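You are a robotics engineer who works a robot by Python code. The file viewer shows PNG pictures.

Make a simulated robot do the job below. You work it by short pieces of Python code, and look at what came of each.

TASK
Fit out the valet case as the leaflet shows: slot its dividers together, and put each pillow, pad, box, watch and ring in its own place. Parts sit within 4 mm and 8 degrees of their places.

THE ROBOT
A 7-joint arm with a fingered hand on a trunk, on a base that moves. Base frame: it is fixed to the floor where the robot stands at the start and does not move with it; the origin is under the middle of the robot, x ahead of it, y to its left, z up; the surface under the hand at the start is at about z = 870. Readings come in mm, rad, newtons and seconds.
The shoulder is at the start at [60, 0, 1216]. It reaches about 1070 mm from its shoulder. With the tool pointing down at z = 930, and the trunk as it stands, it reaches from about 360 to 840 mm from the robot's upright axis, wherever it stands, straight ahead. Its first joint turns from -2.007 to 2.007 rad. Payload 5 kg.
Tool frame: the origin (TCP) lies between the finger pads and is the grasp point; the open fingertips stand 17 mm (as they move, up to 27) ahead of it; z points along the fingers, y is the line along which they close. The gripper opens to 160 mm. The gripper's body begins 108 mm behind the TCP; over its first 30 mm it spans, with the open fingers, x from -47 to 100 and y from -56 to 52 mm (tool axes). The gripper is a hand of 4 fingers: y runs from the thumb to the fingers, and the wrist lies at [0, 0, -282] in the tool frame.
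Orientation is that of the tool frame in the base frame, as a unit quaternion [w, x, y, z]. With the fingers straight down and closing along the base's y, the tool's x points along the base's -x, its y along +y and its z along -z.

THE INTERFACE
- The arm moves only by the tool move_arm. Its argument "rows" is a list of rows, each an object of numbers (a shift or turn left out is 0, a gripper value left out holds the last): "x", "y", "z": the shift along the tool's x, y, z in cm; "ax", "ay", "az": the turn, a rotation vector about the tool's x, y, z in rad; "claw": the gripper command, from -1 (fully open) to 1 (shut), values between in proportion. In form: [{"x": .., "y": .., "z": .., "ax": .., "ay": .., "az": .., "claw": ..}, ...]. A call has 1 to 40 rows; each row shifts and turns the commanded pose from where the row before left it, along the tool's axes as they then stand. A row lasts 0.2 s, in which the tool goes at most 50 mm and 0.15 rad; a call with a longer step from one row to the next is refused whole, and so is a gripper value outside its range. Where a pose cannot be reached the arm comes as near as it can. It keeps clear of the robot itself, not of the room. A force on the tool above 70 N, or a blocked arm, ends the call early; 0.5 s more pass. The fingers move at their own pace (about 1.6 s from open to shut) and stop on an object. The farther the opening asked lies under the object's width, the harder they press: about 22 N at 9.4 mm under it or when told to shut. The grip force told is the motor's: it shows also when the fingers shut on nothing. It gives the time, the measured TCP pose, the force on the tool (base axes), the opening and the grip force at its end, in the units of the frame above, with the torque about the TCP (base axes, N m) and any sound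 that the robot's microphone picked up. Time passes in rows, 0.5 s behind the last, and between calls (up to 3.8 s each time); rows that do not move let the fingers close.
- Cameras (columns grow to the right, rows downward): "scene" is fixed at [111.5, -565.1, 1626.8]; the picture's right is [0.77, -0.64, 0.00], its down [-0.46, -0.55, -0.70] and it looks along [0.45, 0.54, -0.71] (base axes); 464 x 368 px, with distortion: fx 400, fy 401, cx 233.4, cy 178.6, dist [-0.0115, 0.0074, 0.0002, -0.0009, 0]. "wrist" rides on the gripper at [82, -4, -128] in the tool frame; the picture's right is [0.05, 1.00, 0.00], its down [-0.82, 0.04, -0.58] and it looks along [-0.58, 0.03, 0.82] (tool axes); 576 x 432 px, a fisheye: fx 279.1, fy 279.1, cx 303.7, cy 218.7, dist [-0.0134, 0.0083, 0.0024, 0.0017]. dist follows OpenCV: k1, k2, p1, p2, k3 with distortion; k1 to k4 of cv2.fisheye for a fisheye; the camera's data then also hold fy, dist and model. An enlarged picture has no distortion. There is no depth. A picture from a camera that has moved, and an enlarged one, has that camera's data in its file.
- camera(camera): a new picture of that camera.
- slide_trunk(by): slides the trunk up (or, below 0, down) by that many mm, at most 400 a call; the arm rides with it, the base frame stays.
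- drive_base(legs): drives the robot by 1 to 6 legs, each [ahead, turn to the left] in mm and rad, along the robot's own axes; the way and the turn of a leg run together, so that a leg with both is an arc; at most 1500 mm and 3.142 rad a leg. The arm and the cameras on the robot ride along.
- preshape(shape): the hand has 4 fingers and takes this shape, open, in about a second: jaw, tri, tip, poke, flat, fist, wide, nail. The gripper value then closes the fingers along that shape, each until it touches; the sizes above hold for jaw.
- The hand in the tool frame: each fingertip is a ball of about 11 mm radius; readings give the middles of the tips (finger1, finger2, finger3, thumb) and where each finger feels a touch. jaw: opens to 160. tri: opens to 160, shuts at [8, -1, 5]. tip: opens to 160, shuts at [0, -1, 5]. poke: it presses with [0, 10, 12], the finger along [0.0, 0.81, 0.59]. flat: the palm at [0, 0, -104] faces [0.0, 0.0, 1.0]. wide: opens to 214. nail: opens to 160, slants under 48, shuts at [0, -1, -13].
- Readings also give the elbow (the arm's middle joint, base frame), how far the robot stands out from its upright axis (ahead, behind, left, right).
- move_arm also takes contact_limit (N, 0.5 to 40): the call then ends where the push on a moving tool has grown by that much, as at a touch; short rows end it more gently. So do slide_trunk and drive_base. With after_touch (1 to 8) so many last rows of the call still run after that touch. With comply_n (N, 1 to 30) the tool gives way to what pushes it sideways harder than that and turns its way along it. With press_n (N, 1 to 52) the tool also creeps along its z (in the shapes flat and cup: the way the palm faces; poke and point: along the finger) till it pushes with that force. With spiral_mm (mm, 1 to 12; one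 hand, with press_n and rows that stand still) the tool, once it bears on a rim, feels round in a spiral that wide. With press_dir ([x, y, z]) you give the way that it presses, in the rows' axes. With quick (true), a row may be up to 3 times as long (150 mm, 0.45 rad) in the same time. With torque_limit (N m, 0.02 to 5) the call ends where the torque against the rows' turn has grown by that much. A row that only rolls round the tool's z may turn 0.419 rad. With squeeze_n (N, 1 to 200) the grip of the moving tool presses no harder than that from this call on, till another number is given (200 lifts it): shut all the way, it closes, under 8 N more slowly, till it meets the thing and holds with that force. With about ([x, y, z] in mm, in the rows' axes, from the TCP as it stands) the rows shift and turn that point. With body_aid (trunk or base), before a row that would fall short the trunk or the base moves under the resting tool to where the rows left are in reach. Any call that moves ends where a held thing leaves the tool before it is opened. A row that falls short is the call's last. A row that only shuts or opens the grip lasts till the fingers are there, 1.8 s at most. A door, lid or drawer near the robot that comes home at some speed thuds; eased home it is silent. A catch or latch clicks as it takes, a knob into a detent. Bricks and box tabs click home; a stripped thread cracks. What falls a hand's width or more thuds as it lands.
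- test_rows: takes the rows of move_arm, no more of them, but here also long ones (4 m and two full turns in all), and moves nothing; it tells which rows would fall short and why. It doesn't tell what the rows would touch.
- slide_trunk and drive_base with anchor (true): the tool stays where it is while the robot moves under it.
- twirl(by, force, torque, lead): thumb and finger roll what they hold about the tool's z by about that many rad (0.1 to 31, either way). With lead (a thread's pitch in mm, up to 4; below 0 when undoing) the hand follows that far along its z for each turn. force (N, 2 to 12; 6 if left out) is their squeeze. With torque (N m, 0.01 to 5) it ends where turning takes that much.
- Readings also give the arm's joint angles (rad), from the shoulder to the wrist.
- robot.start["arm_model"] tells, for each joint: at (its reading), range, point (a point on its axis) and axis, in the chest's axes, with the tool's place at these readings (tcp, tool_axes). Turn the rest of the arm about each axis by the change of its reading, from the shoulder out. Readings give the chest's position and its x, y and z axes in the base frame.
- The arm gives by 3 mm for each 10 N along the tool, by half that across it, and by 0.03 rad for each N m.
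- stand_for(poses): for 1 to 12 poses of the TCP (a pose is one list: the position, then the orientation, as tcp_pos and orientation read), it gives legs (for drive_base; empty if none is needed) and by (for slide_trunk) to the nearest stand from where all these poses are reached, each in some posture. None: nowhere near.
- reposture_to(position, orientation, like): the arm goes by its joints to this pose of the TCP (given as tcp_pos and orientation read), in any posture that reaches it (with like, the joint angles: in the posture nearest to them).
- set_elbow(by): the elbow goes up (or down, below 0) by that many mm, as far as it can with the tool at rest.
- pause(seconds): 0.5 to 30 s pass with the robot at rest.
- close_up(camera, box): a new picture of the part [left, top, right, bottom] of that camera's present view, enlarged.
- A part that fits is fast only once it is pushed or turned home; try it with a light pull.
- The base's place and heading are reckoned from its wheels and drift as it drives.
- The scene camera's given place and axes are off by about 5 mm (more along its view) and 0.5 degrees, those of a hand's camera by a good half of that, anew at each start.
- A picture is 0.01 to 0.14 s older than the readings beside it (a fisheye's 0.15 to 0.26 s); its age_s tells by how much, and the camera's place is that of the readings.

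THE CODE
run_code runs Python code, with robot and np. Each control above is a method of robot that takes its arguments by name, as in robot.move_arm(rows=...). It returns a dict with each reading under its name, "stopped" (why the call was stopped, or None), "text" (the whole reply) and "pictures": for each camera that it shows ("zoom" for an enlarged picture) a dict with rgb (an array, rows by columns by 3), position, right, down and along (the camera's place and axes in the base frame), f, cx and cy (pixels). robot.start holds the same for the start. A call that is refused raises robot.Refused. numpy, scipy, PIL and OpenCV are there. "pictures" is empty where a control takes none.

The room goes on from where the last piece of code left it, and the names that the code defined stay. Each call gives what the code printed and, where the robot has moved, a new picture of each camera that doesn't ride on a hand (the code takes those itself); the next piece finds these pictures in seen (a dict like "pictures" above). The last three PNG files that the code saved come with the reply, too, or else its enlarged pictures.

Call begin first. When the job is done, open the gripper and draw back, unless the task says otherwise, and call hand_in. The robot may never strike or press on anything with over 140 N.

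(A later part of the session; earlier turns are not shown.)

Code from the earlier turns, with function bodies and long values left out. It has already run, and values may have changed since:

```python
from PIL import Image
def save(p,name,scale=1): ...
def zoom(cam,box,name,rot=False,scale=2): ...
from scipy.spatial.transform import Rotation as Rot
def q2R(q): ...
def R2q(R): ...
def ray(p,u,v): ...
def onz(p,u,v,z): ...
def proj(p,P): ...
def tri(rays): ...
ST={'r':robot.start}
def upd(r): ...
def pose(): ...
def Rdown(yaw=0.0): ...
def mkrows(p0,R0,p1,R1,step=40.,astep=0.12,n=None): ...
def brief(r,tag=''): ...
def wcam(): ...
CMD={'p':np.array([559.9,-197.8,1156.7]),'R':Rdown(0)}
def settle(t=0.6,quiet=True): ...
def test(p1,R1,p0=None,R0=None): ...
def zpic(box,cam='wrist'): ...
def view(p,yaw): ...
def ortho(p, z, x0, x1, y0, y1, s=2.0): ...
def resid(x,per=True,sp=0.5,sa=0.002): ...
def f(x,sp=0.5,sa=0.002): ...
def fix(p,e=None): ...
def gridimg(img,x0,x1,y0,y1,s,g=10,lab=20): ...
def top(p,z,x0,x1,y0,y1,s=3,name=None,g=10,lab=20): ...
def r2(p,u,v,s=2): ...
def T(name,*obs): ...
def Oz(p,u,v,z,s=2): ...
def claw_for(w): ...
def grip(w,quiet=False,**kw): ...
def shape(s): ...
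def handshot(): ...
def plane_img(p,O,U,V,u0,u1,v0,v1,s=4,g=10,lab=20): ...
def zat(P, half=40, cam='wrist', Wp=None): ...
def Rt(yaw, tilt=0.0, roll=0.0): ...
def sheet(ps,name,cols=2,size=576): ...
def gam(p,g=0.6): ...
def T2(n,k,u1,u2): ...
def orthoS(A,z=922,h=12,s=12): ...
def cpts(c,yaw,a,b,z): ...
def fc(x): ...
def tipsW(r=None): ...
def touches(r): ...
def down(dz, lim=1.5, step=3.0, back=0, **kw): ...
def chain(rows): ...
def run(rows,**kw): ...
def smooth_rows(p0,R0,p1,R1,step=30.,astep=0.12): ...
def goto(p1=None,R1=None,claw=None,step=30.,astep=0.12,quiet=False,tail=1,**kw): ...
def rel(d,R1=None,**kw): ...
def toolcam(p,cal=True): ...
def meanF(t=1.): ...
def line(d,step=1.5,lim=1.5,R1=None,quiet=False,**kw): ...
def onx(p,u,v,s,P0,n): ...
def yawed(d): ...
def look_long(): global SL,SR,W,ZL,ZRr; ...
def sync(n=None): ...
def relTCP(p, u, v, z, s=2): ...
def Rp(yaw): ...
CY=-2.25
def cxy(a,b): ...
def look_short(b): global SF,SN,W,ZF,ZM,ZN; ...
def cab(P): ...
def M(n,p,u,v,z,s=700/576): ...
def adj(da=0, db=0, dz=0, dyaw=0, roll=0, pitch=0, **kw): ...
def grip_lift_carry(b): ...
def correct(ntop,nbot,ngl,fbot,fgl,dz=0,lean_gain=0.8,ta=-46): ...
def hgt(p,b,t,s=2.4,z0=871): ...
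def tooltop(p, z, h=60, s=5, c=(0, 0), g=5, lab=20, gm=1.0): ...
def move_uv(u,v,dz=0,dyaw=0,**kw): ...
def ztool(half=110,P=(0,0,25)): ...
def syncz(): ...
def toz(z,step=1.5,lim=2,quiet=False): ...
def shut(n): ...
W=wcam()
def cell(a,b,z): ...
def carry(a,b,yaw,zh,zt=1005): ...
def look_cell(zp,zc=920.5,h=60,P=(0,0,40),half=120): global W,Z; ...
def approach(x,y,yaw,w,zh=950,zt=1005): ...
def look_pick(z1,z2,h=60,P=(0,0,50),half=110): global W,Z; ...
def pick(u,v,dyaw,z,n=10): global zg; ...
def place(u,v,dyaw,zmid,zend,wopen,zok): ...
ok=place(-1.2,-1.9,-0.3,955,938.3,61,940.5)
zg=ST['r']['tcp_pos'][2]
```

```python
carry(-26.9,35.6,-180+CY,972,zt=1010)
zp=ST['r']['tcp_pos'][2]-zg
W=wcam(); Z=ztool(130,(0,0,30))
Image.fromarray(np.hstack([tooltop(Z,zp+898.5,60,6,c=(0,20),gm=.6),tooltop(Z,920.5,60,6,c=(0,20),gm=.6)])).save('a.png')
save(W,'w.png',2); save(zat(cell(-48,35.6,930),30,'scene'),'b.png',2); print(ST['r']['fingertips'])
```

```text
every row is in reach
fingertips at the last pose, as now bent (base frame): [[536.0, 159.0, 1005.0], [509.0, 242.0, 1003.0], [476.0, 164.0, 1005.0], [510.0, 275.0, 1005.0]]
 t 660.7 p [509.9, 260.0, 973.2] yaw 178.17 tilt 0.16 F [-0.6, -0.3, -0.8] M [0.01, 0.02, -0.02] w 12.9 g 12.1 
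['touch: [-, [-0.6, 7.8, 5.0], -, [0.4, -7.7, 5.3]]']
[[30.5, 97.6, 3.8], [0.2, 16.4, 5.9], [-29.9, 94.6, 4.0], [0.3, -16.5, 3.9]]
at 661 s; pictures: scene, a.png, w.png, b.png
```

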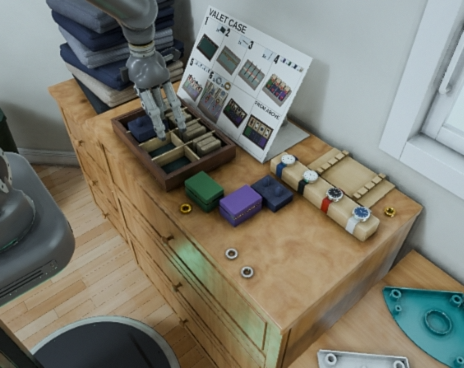

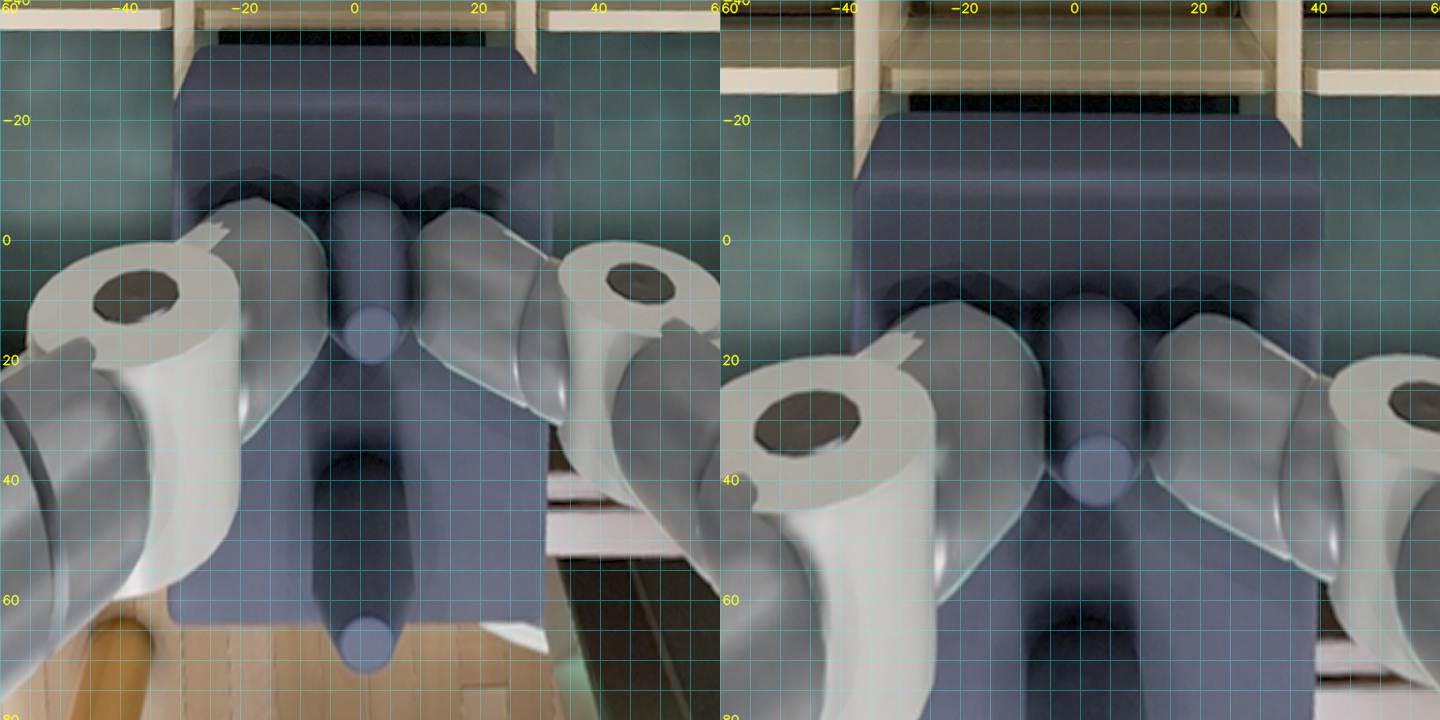

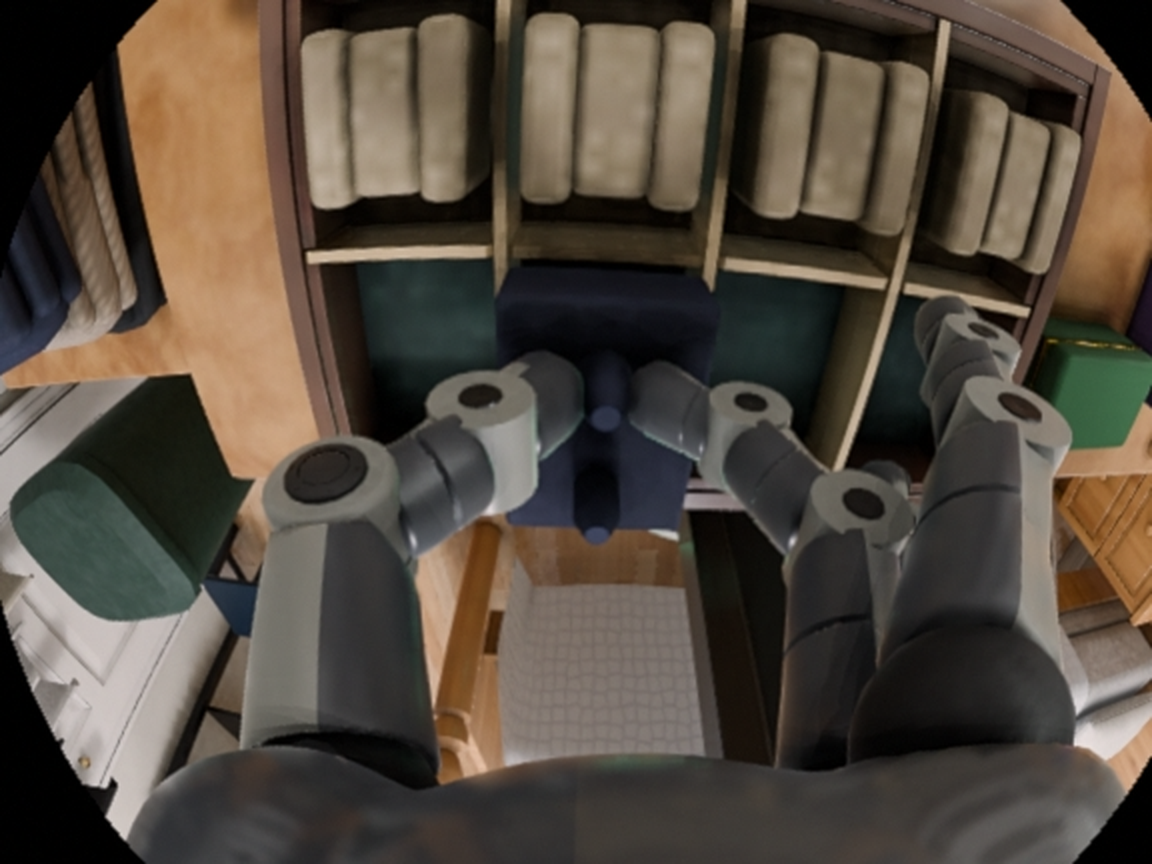

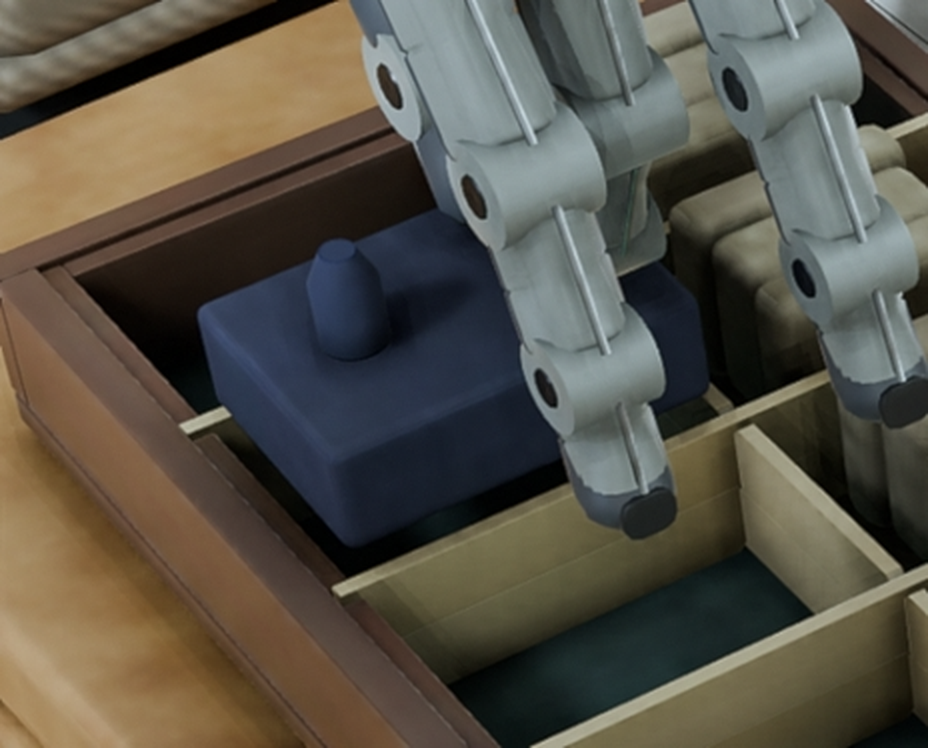

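```python
def pitch_tool(deg):
    # positive: the side away from the camera (-x) goes up
    return CMD['R']@Rot.from_rotvec([0,-np.radians(deg),0]).as_matrix()
R=pitch_tool(1.5); print((R@[-1,0,0])[2])
rel([0,0,0],R,quiet=True); move_uv(-0.4,-0.5,-2,0.45,quiet=True)
r=toz(955,1.0,1.2)
if not r['stopped']: r=toz(929,1.0,1.5)
print(meanF(),ST['r']['tcp_pos'],ST['r']['fingertips'],touches(ST['r']))
zp=ST['r']['tcp_pos'][2]-zg
W=wcam(); Z=ztool(130,(0,0,30))
Image.fromarray(np.hstack([tooltop(Z,zp+898.5,60,6,c=(0,20),gm=.6),tooltop(Z,920.5,60,6,c=(0,20),gm=.6)])).save('a.png')
save(zat(cell(-48,35.6,920),30,'scene'),'b.png',2)
```

```text
0.02617694830787307
 t 665.5 p [511.9, 260.1, 956.2] yaw 178.63 tilt 1.62 F [-0.4, -0.6, 0.2] M [-0.01, -0.02, 0.01] w 12.9 g 11.9 
   ['touch: [-, [0.5, 7.7, 5.6], -, [0.3, -7.8, 4.5]]']
 t 671.3 p [509.8, 259.4, 933.0] yaw 178.63 tilt 1.64 F [0.3, -0.4, 0.4] M [-0.12, -0.02, 0.03] w 12.9 g 11.8 STOP stopped in row 26: the force on the tool changed by as much as was asked; the commanded pose now lies on the row's line, as far along as the tool got
   ['touch: [[28.4, 98.2, 13.6], [0.0, 7.5, 4.7], -, [1.0, -7.9, 4.1]]']
[0.08 0.19 0.59] [509.8, 259.4, 933.0] [[30.5, 97.6, 3.8], [0.2, 16.4, 5.9], [-29.9, 94.6, 4.0], [0.3, -16.5, 3.9]] ['touch: [[27.9, 97.9, 13.1], [-0.4, 6.9, 4.9], -, [1.4, -8.3, 5.0]]']
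at 672 s; pictures: scene, a.png, b.png
```

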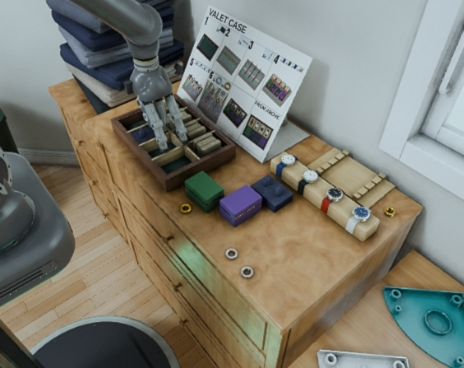

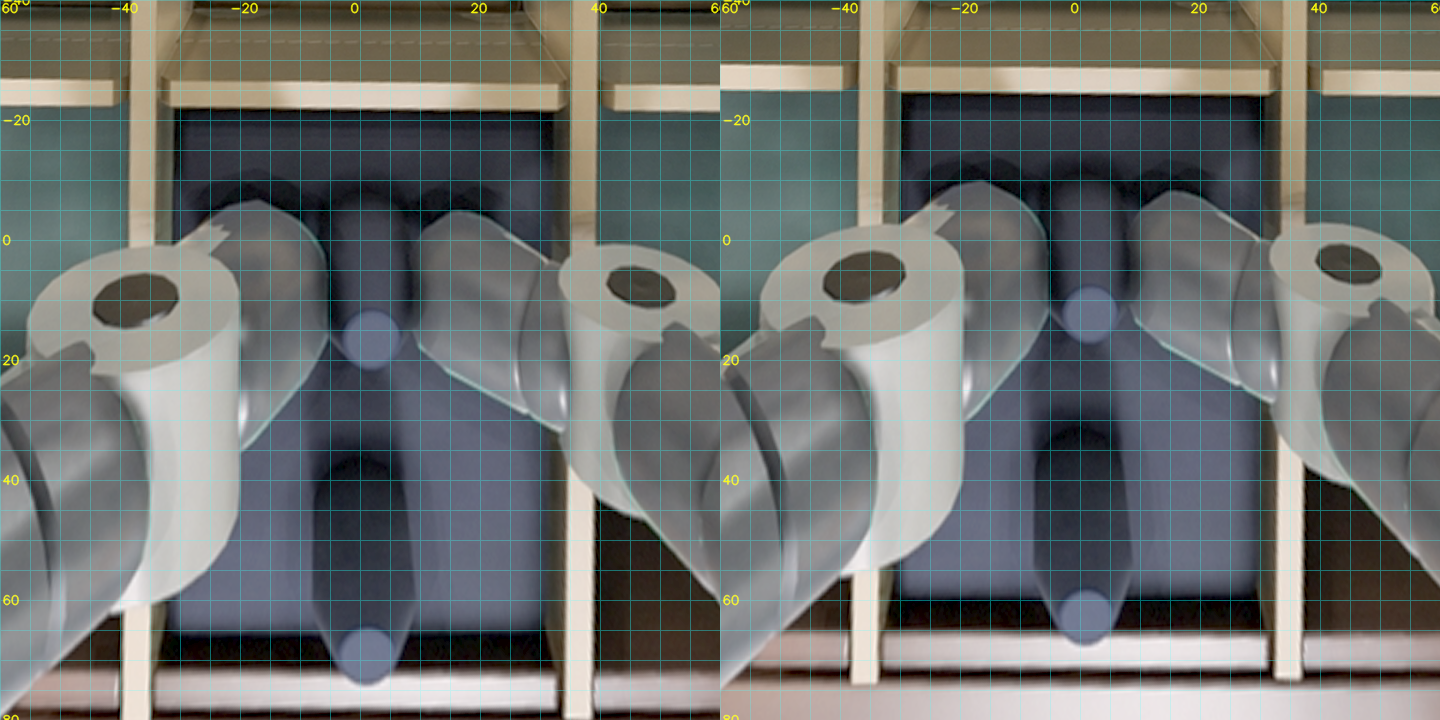

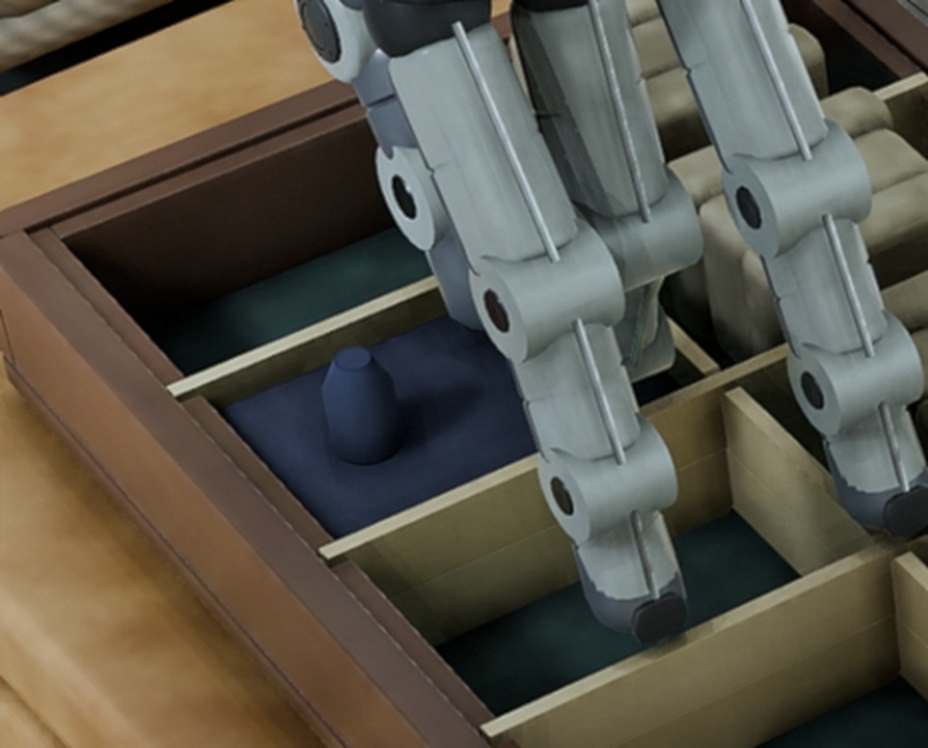

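```python
import inspect
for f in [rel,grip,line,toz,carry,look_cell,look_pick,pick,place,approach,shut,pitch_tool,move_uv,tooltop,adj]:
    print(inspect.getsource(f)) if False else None
r=rel([0,0,0.5]); 
r=grip(26); brief(r)
r=line([0,0,35],step=5,lim=4); brief(r)
```

```text
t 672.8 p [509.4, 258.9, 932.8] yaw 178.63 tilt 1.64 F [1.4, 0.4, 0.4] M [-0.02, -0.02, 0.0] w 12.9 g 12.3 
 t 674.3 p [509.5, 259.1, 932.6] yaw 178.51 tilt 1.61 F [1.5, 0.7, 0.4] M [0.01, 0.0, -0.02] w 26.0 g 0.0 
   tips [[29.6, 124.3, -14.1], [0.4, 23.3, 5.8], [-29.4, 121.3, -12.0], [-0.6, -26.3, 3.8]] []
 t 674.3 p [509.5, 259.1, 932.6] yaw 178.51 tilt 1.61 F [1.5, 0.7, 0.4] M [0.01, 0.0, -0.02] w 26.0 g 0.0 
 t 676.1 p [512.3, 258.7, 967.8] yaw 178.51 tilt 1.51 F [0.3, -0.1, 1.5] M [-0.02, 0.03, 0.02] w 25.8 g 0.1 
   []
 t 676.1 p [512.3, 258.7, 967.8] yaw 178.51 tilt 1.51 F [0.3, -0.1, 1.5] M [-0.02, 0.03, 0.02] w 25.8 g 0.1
at 676 s; pictures: scene
```

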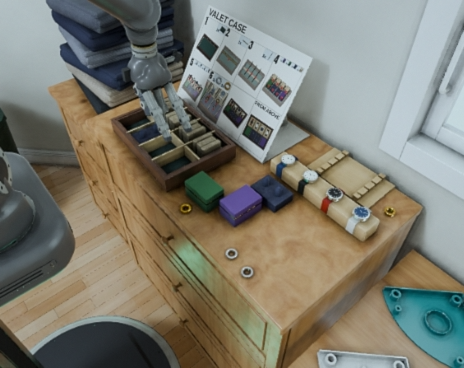

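```python
toz(1000)
W=wcam(); save(W,'a.png',2)
```

```text
 t 680.5 p [511.8, 259.6, 998.9] yaw 178.51 tilt 1.61 F [0.2, 0.2, 0.0] M [0.01, -0.01, -0.03] w 26.9 g 0.1 
   []
at 681 s; pictures: scene, a.png
```

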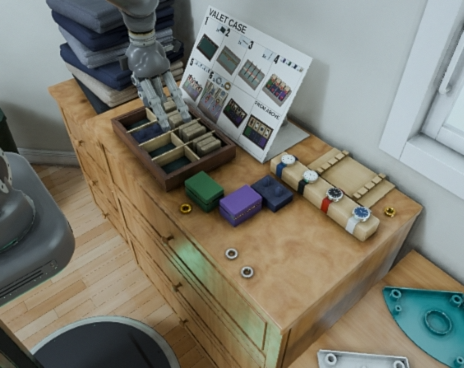

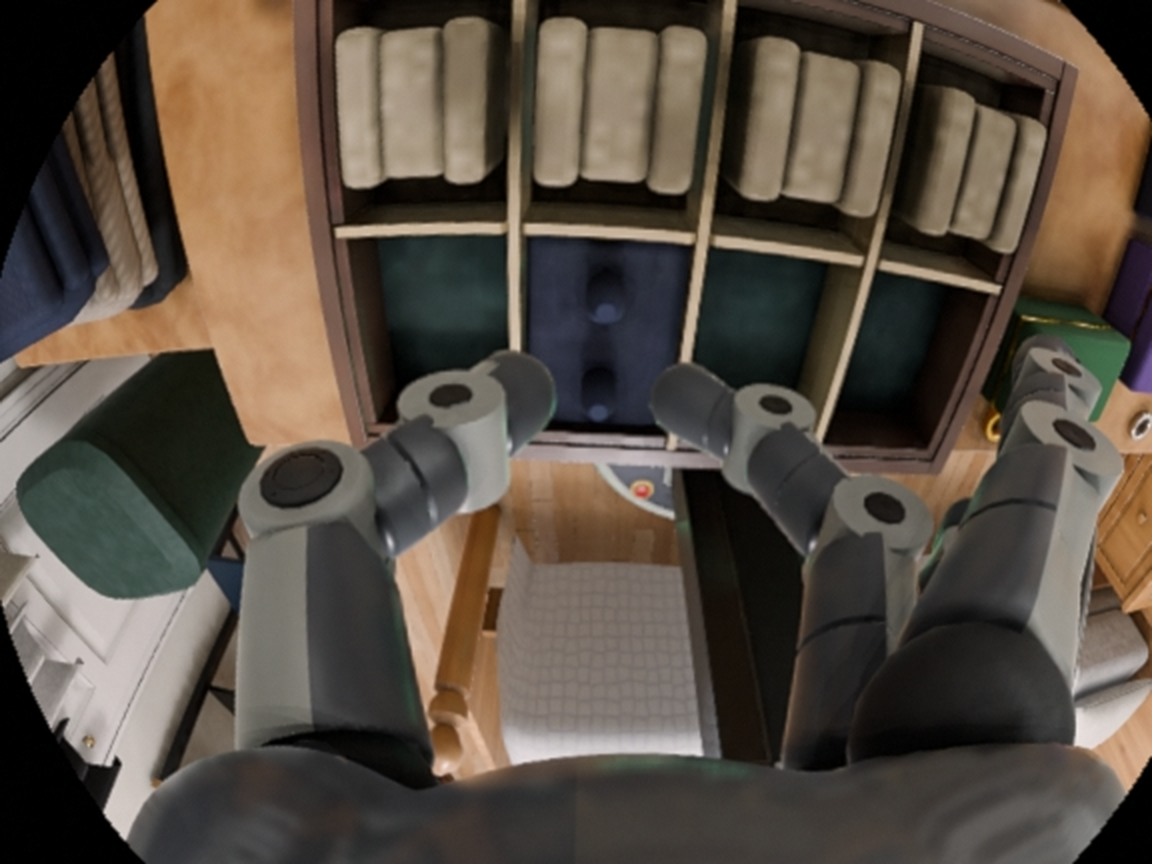

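```python
goto([*CMD['p'][:2],1010],Rdown(-182),quiet=True)
test([616.6,-126,1005],Rdown(-240))
approach(616.6,-126,-240,26,zh=960,zt=1010)
look_pick(923.5,898.5,h=60,P=(0,0,50),half=110)
```

```text
every row is in reach
fingertips at the last pose, as now bent (base frame): [[526.0, -214.0, 1021.0], [598.0, -137.0, 1000.0], [495.0, -162.0, 1021.0], [641.0, -112.0, 1002.0]]
 t 690.7 p [618.9, -126.2, 960.2] yaw 120.41 tilt 0.41 F [0.0, 0.3, 0.0] M [0.03, -0.04, -0.02] w 26.9 g 0.0
at 691 s; pictures: scene, a.png
```

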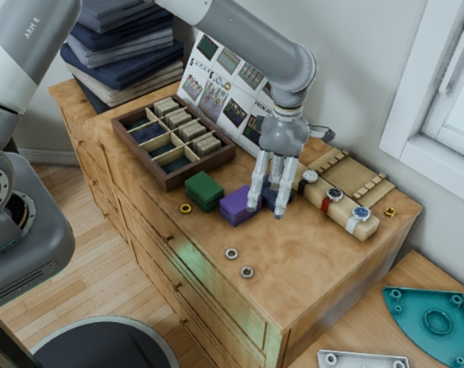

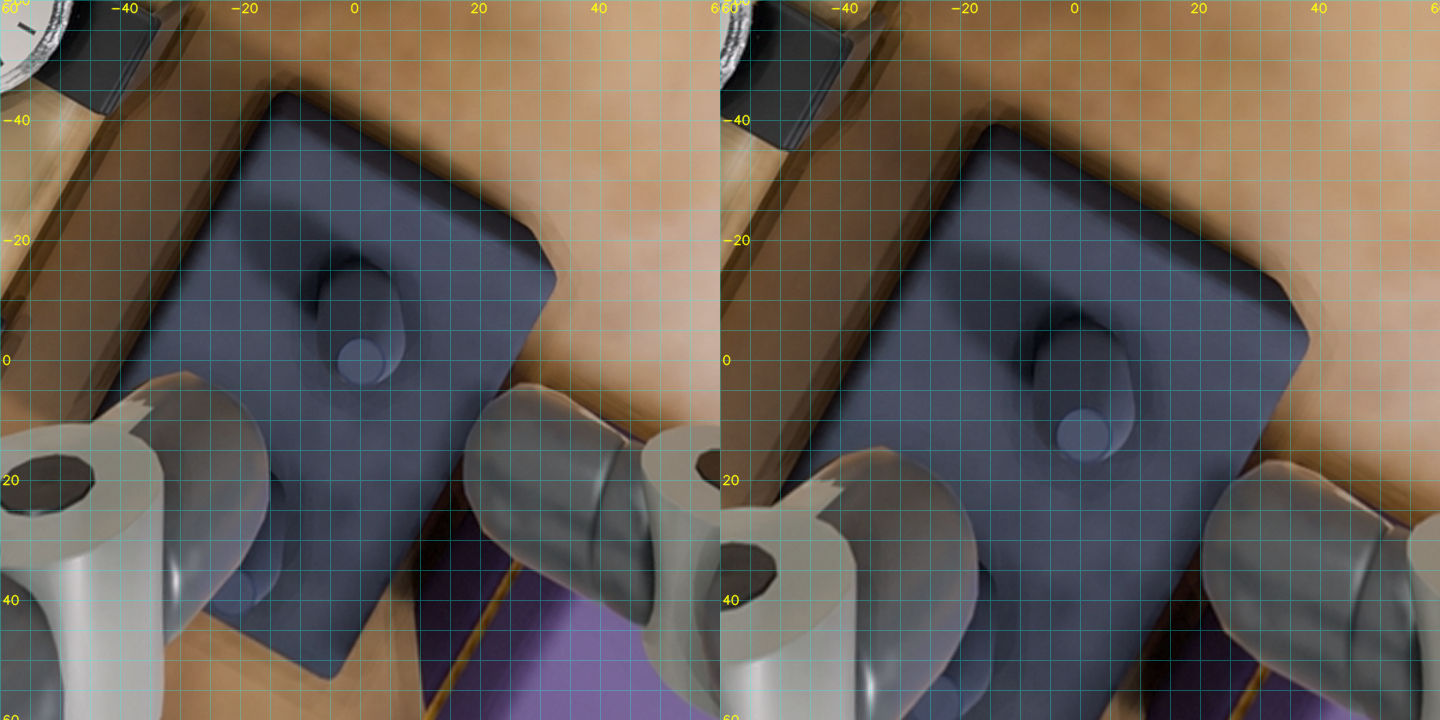

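```python
move_uv(1.3,0.5,-10,0,quiet=True)
r=toz(922,2,2)
r=toz(914,0.8,1.2)
print(tipsW())
```

```text
t 695.2 p [618.2, -126.0, 922.5] yaw 120.41 tilt 0.41 F [0.0, -0.5, 0.7] M [0.01, -0.01, -0.01] w 26.9 g 0.0 
   []
 t 697.4 p [616.0, -126.8, 916.3] yaw 120.41 tilt 0.41 F [-0.5, -0.2, 0.4] M [0.01, 0.0, 0.02] w 26.9 g 0.2 STOP stopped in row 9: the force on the tool changed by as much as was asked; the commanded pose now lies on the row's line, as far along as the tool got
   ['touch: [-, -, -, [-7.7, -28.7, 18.9]]']
[[ 524.77 -215.25  931.69]
 [ 596.11 -138.98  910.58]
 [ 493.26 -164.52  931.71]
 [ 638.38 -113.    912.41]]
at 697 s; pictures: scene
```

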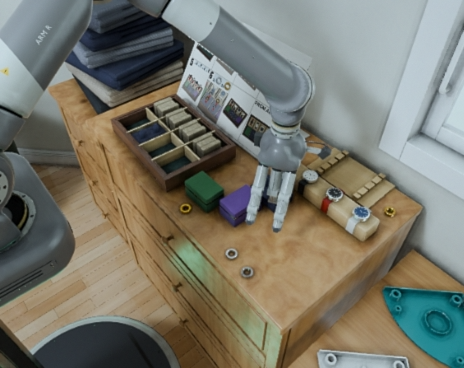

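```python
rel([0,0,0.7]); settle(0.6,False)
look_pick(923.5,908,h=40,P=(0,0,10),half=90)
```

```text
t 697.9 p [617.7, -127.3, 917.2] yaw 120.41 tilt 0.49 F [-0.4, -0.3, -0.4] M [0.0, 0.04, -0.02] w 26.9 g 0.1 
 t 698.5 p [617.7, -127.2, 917.2] yaw 120.41 tilt 0.41 F [-0.4, 0.8, -1.2] M [0.0, 0.01, 0.02] w 26.9 g 0.1
at 699 s; pictures: scene, a.png
```

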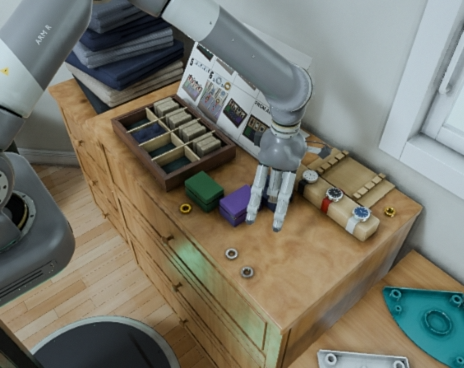

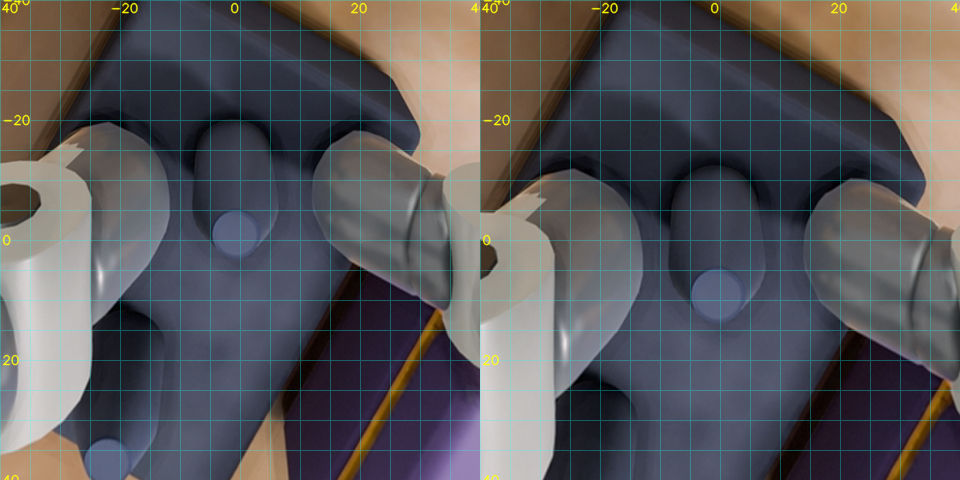

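```python
move_uv(-0.3,-1.0,0,0,quiet=True); settle(0.5,False)
r=shut(12); print(meanF()); zg=ST['r']['tcp_pos'][2]
r=line([0,0,15],2,4); print(meanF())
W=wcam(); save(W,'a.png',2)
```

```text
t 699.6 p [617.2, -126.9, 918.4] yaw 120.41 tilt 0.41 F [-0.8, -0.2, -0.6] M [-0.01, -0.05, 0.0] w 26.9 g 0.0 
 t 701.5 p [617.2, -126.9, 918.3] yaw 120.41 tilt 0.41 F [-0.6, -0.4, -0.2] M [0.03, 0.01, -0.02] w 12.8 g 12.5 
   [[30.1, 104.6, 0.4], [0.1, 14.4, 6.3], [-30.9, 105.2, 0.9], [-0.4, -18.0, 4.3]] ['touch: [-, [-1.0, 7.3, 6.0], -, [0.1, -8.6, 4.0]]']
[-0.22  0.18  0.45]
 t 704.4 p [617.3, -126.9, 932.6] yaw 120.41 tilt 0.49 F [-0.1, 0.8, 0.1] M [0.02, -0.04, -0.02] w 12.8 g 12.1 
   ['touch: [-, [-0.4, 7.0, 6.2], -, [0.4, -7.6, 4.4]]']
[ 0.04 -0.35 -0.46]
at 705 s; pictures: scene, a.png
```

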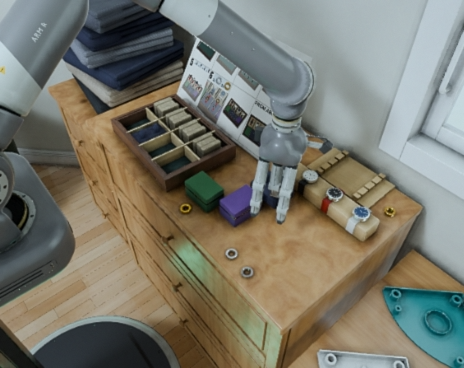

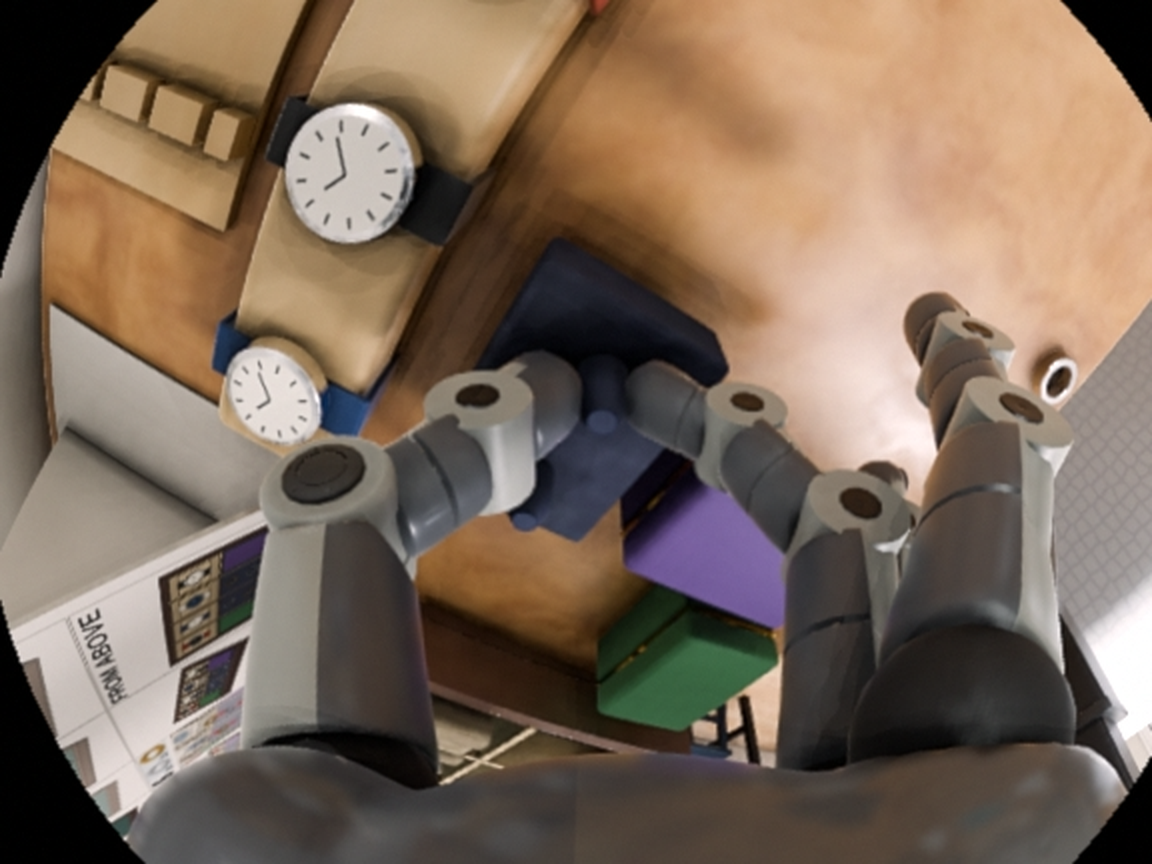

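```python
goto([*CMD['p'][:2],1010],step=15,quiet=True)
goto([560,-40,1010],Rdown(-150),quiet=True,astep=0.1)
goto([540,60,1010],Rdown(-60),quiet=True,astep=0.1)
carry(-70.1,-35.6,26.9,975,zt=1010)
W=wcam(); Z=ztool(130,(0,0,30))
Zf=fix(Z)
zt_=ST['r']['tcp_pos'][2]-(zg-898.5)
print(zt_)
Image.fromarray(np.hstack([top(Zf,zt_,420,560,120,260,5),top(Zf,920.5,420,560,120,260,5)])).save('a.png')
```

```text
every row is in reach
fingertips at the last pose, as now bent (base frame): [[396.0, 259.0, 1004.0], [459.0, 203.0, 1003.0], [450.0, 287.0, 1004.0], [474.0, 173.0, 1006.0]]
 t 726.0 p [464.5, 189.8, 974.7] yaw 27.07 tilt 0.36 F [0.4, -1.0, 0.6] M [-0.03, 0.03, 0.02] w 13.2 g 12.5 
['touch: [-, [0.4, 7.3, 5.6], -, [0.1, -7.8, 3.7]]']
954.9000000000001
at 726 s; pictures: scene, a.png
```

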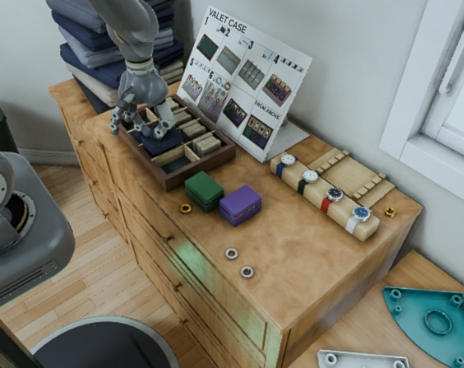

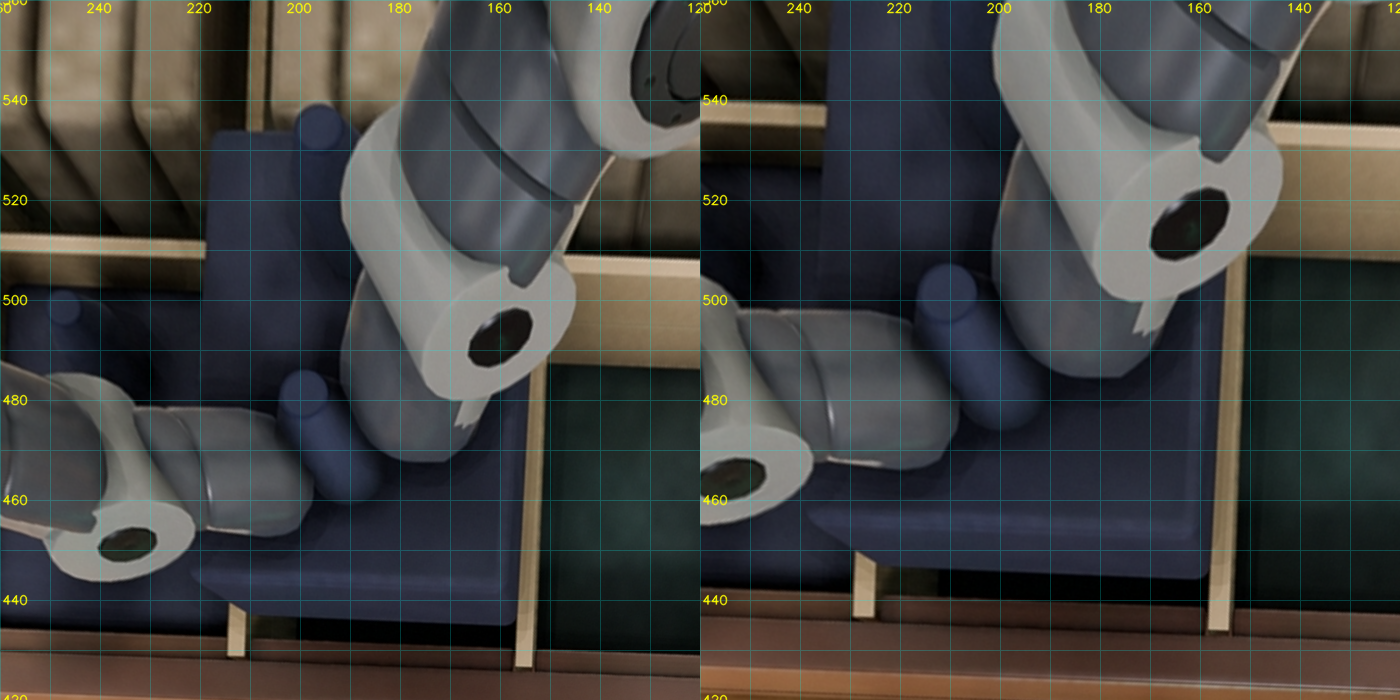

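```python
adj(-1.8,1.1,-1.5,quiet=True)
r=toz(960,1.0,1.5)
if not r['stopped']:
    r=toz(931,1.0,1.5)
print(meanF())
W=wcam(); Z=ztool(130,(0,0,20)); Zf=fix(Z)
zt_=ST['r']['tcp_pos'][2]-(zg-898.5)
Image.fromarray(np.hstack([top(Zf,zt_,420,560,120,260,5),top(Zf,920.5,420,560,120,260,5)])).save('a.png')
```

```text
t 730.1 p [460.8, 190.7, 959.6] yaw 27.07 tilt 0.36 F [0.4, 0.1, -0.8] M [-0.01, -0.01, 0.01] w 13.2 g 11.7 
   ['touch: [-, [-1.1, 8.1, 5.2], -, [0.2, -8.4, 4.1]]']
 t 736.6 p [463.2, 191.4, 932.6] yaw 27.07 tilt 0.26 F [0.4, 0.0, -0.3] M [0.09, 0.0, 0.02] w 12.8 g 11.7 STOP stopped in row 30: the force on the tool changed by as much as was asked; the commanded pose now lies on the row's line, as far along as the tool got
   ['touch: [-, [-1.3, 7.0, 6.1], [-29.6, 101.0, 12.0], [0.5, -7.9, 4.1]]']
[ 0.04 -0.07 -0.01]
at 738 s; pictures: scene, a.png
```

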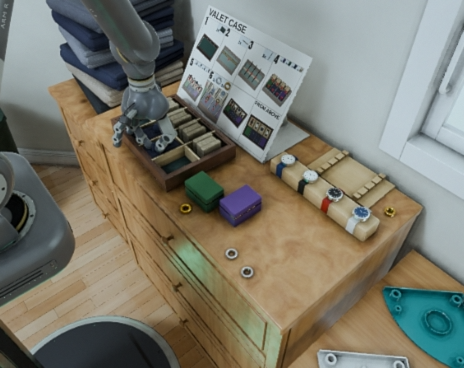

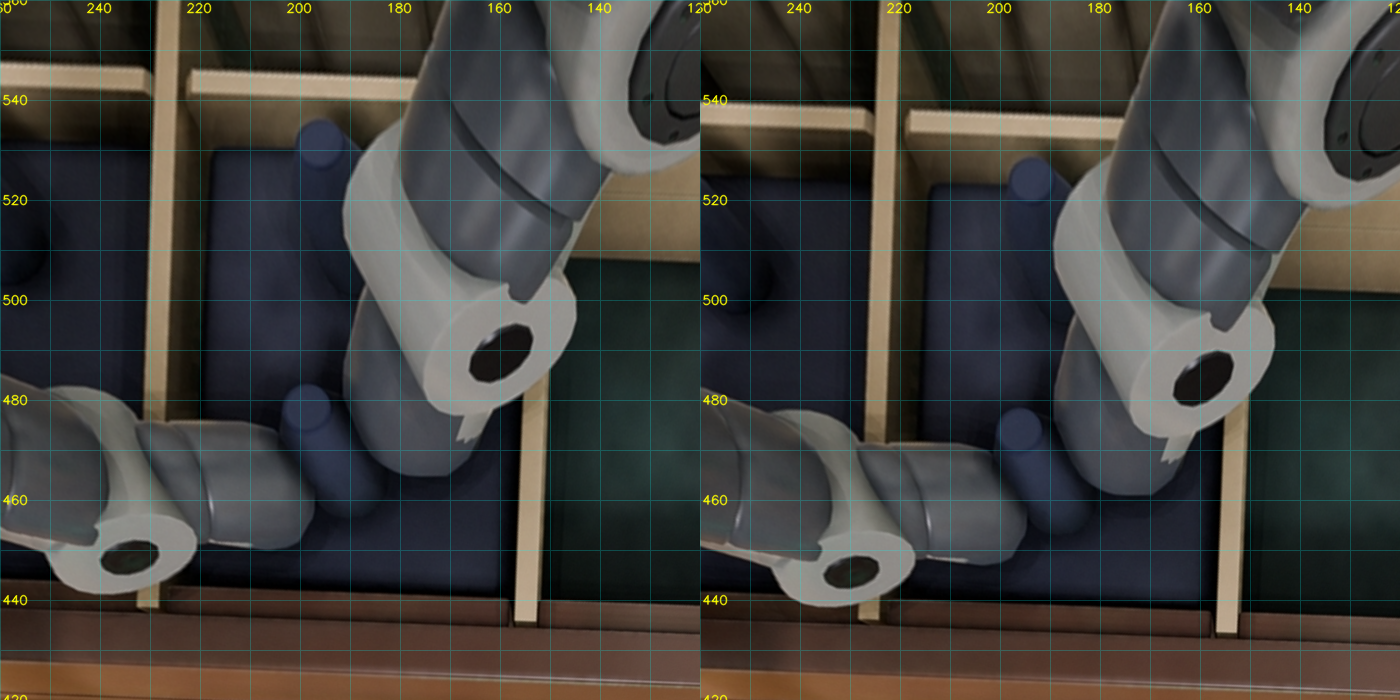

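```python
rel([0,0,0.4],quiet=True); r=grip(24)
r=line([0,0,35],step=5,lim=4)
goto([*CMD['p'][:2],1010],step=20,quiet=True)
W=wcam(); save(W,'b.png',1.5)
goto([490,60,1010],Rdown(-30),quiet=True)
shape('jaw')
test([485.5,-3.5,1005],Rdown(-87.5))
approach(485.5,-3.5,-87.5,80,zh=965,zt=1010)
look_pick(918.5,900,h=70,P=(0,0,45),half=140)
```

```text
t 739.5 p [463.3, 190.4, 933.2] yaw 27.07 tilt 0.36 F [0.0, -1.1, -0.7] M [0.02, 0.01, 0.05] w 23.7 g 0.1 
   tips [[30.8, 121.0, -11.2], [0.0, 21.7, 6.2], [-30.5, 123.1, -14.1], [-0.1, -23.3, 3.7]] []
 t 741.3 p [462.3, 191.0, 966.7] yaw 27.07 tilt 0.23 F [-0.5, 0.6, -0.2] M [-0.01, 0.02, 0.0] w 23.7 g 0.0 
   []
every row is in reach
fingertips at the last pose, as now bent (base frame): [[575.0, 31.0, 998.0], [570.0, 1.0, 998.0], [578.0, -29.0, 1000.0], [397.0, -8.0, 1000.0]]
 t 753.9 p [484.7, -2.4, 966.7] yaw -87.25 tilt 0.23 F [0.4, 0.3, 1.0] M [0.02, -0.04, -0.01] w 79.2 g 0.1
at 754 s; pictures: scene, b.png, a.png
```

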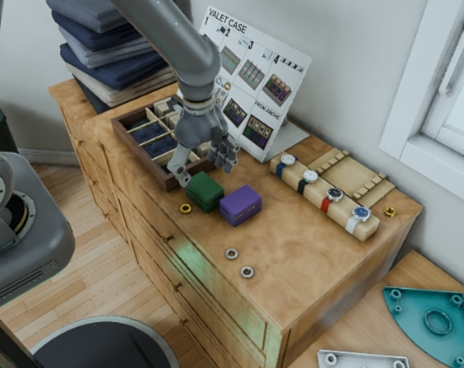

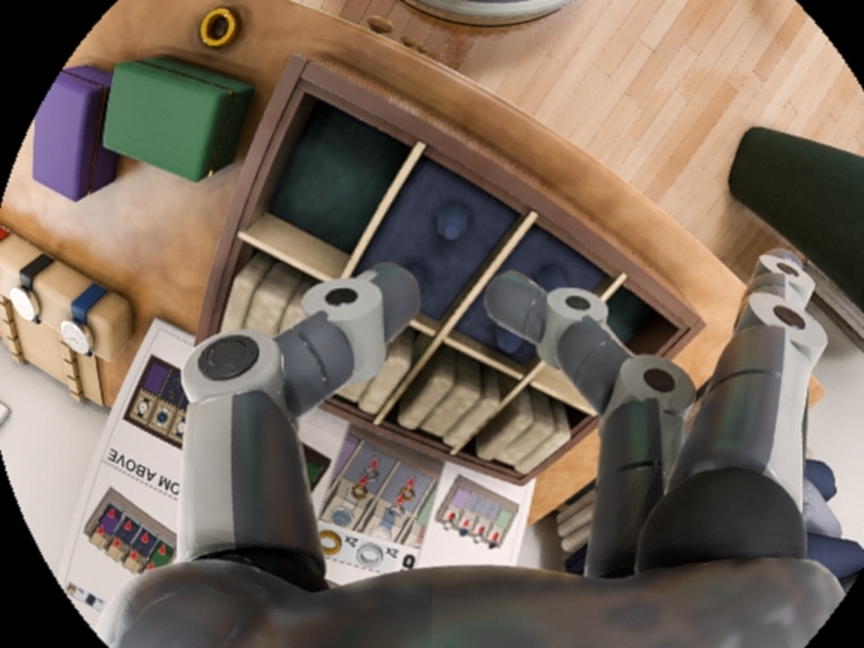

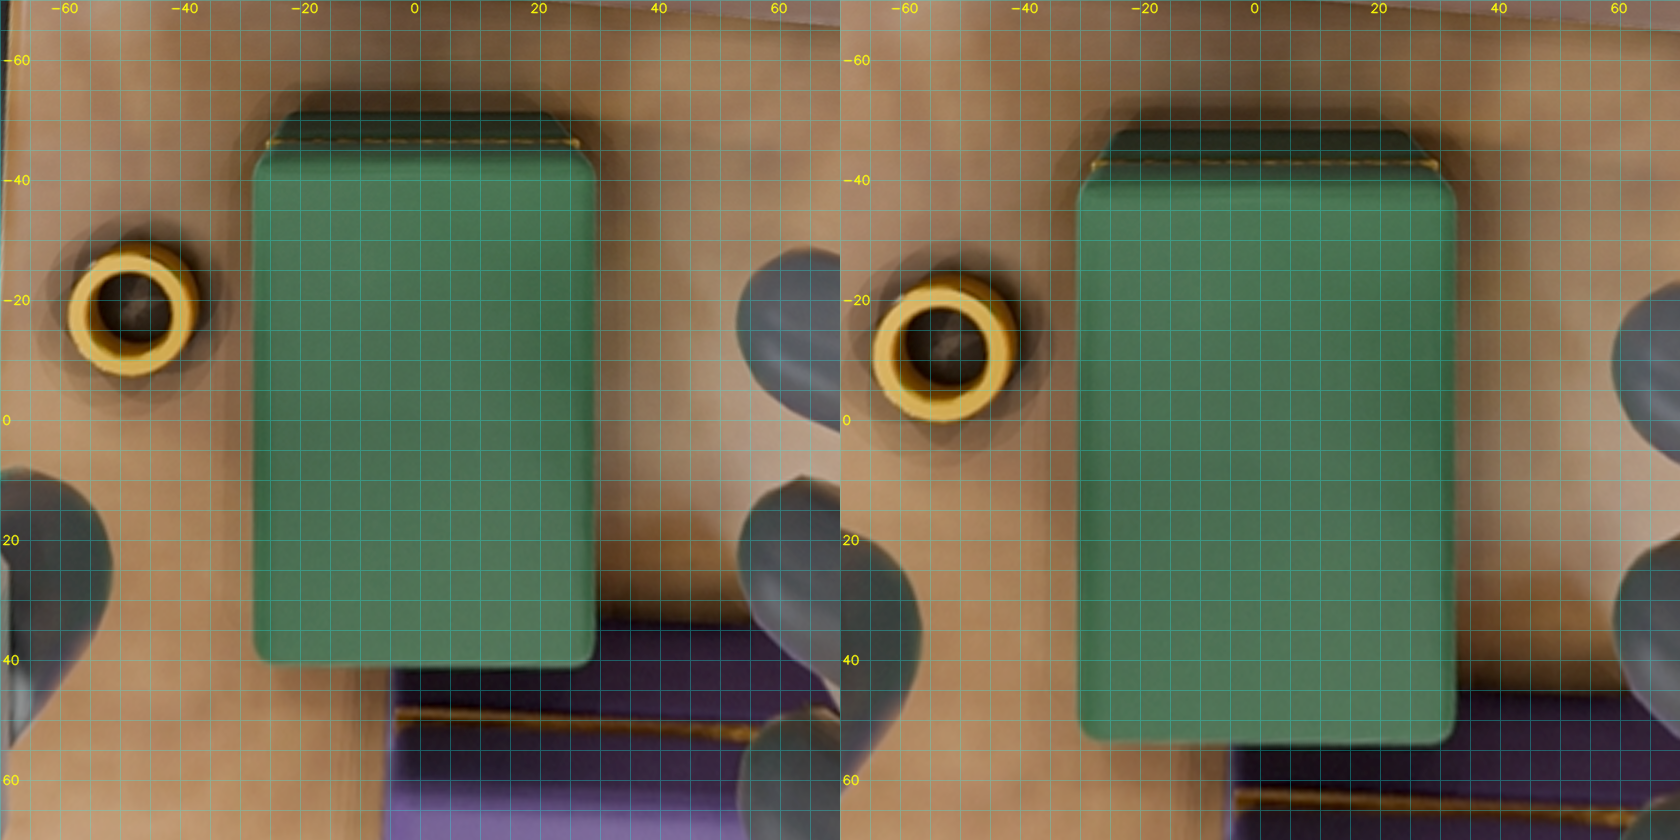

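```python
pick(0.6,-1.5,-0.2,917.5,n=12)
print(zg)
goto([*CMD['p'][:2],1012],step=15,quiet=True)
carry(-48.5,106.8,CY-0.3,975,zt=1012)
look_cell(ST['r']['tcp_pos'][2]+(918.5-zg),920.5,h=70,P=(0,0,30),half=150)
```

```text
t 759.4 p [484.8, -1.3, 918.8] yaw -87.25 tilt 0.23 F [-1.2, 0.3, -0.5] M [-0.02, -0.02, 0.0] w 79.2 g 0.1 
   []
 t 761.4 p [484.7, -1.5, 918.8] yaw -87.25 tilt 0.23 F [-0.1, 0.3, 0.3] M [0.0, 0.01, -0.02] w 52.4 g 12.5 
   [[29.8, 37.1, 7.1], [-0.1, 37.4, 6.4], [-29.8, 37.1, 5.7], [0.7, -40.2, 3.9]] ['touch: [[29.8, 28.0, 7.2], [0.1, 27.3, 5.4], [-29.8, 28.4, 6.3], [0.3, -30.3, 3.8]]']
[-0.16  0.21 -0.32]
 t 764.4 p [485.9, -0.5, 932.3] yaw -87.25 tilt 0.23 F [0.1, -0.3, 0.1] M [0.01, -0.05, -0.02] w 52.7 g 11.9 
   ['touch: [[29.8, 27.3, 7.4], [0.2, 27.9, 5.5], [-29.4, 28.6, 6.7], [1.0, -30.4, 4.0]]']
918.7
every row is in reach
fingertips at the last pose, as now bent (base frame): [[462.0, 370.0, 1004.0], [492.0, 369.0, 1005.0], [522.0, 368.0, 1005.0], [489.0, 292.0, 1008.0]]
 t 774.4 p [492.2, 332.0, 976.2] yaw -2.18 tilt 0.23 F [0.5, 0.0, -0.2] M [-0.01, 0.0, 0.0] w 52.8 g 11.7 
['touch: [[30.4, 28.2, 6.0], [-0.2, 28.1, 6.8], [-30.1, 28.1, 5.3], [-0.3, -29.6, 4.1]]']
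at 774 s; pictures: scene, a.png
```

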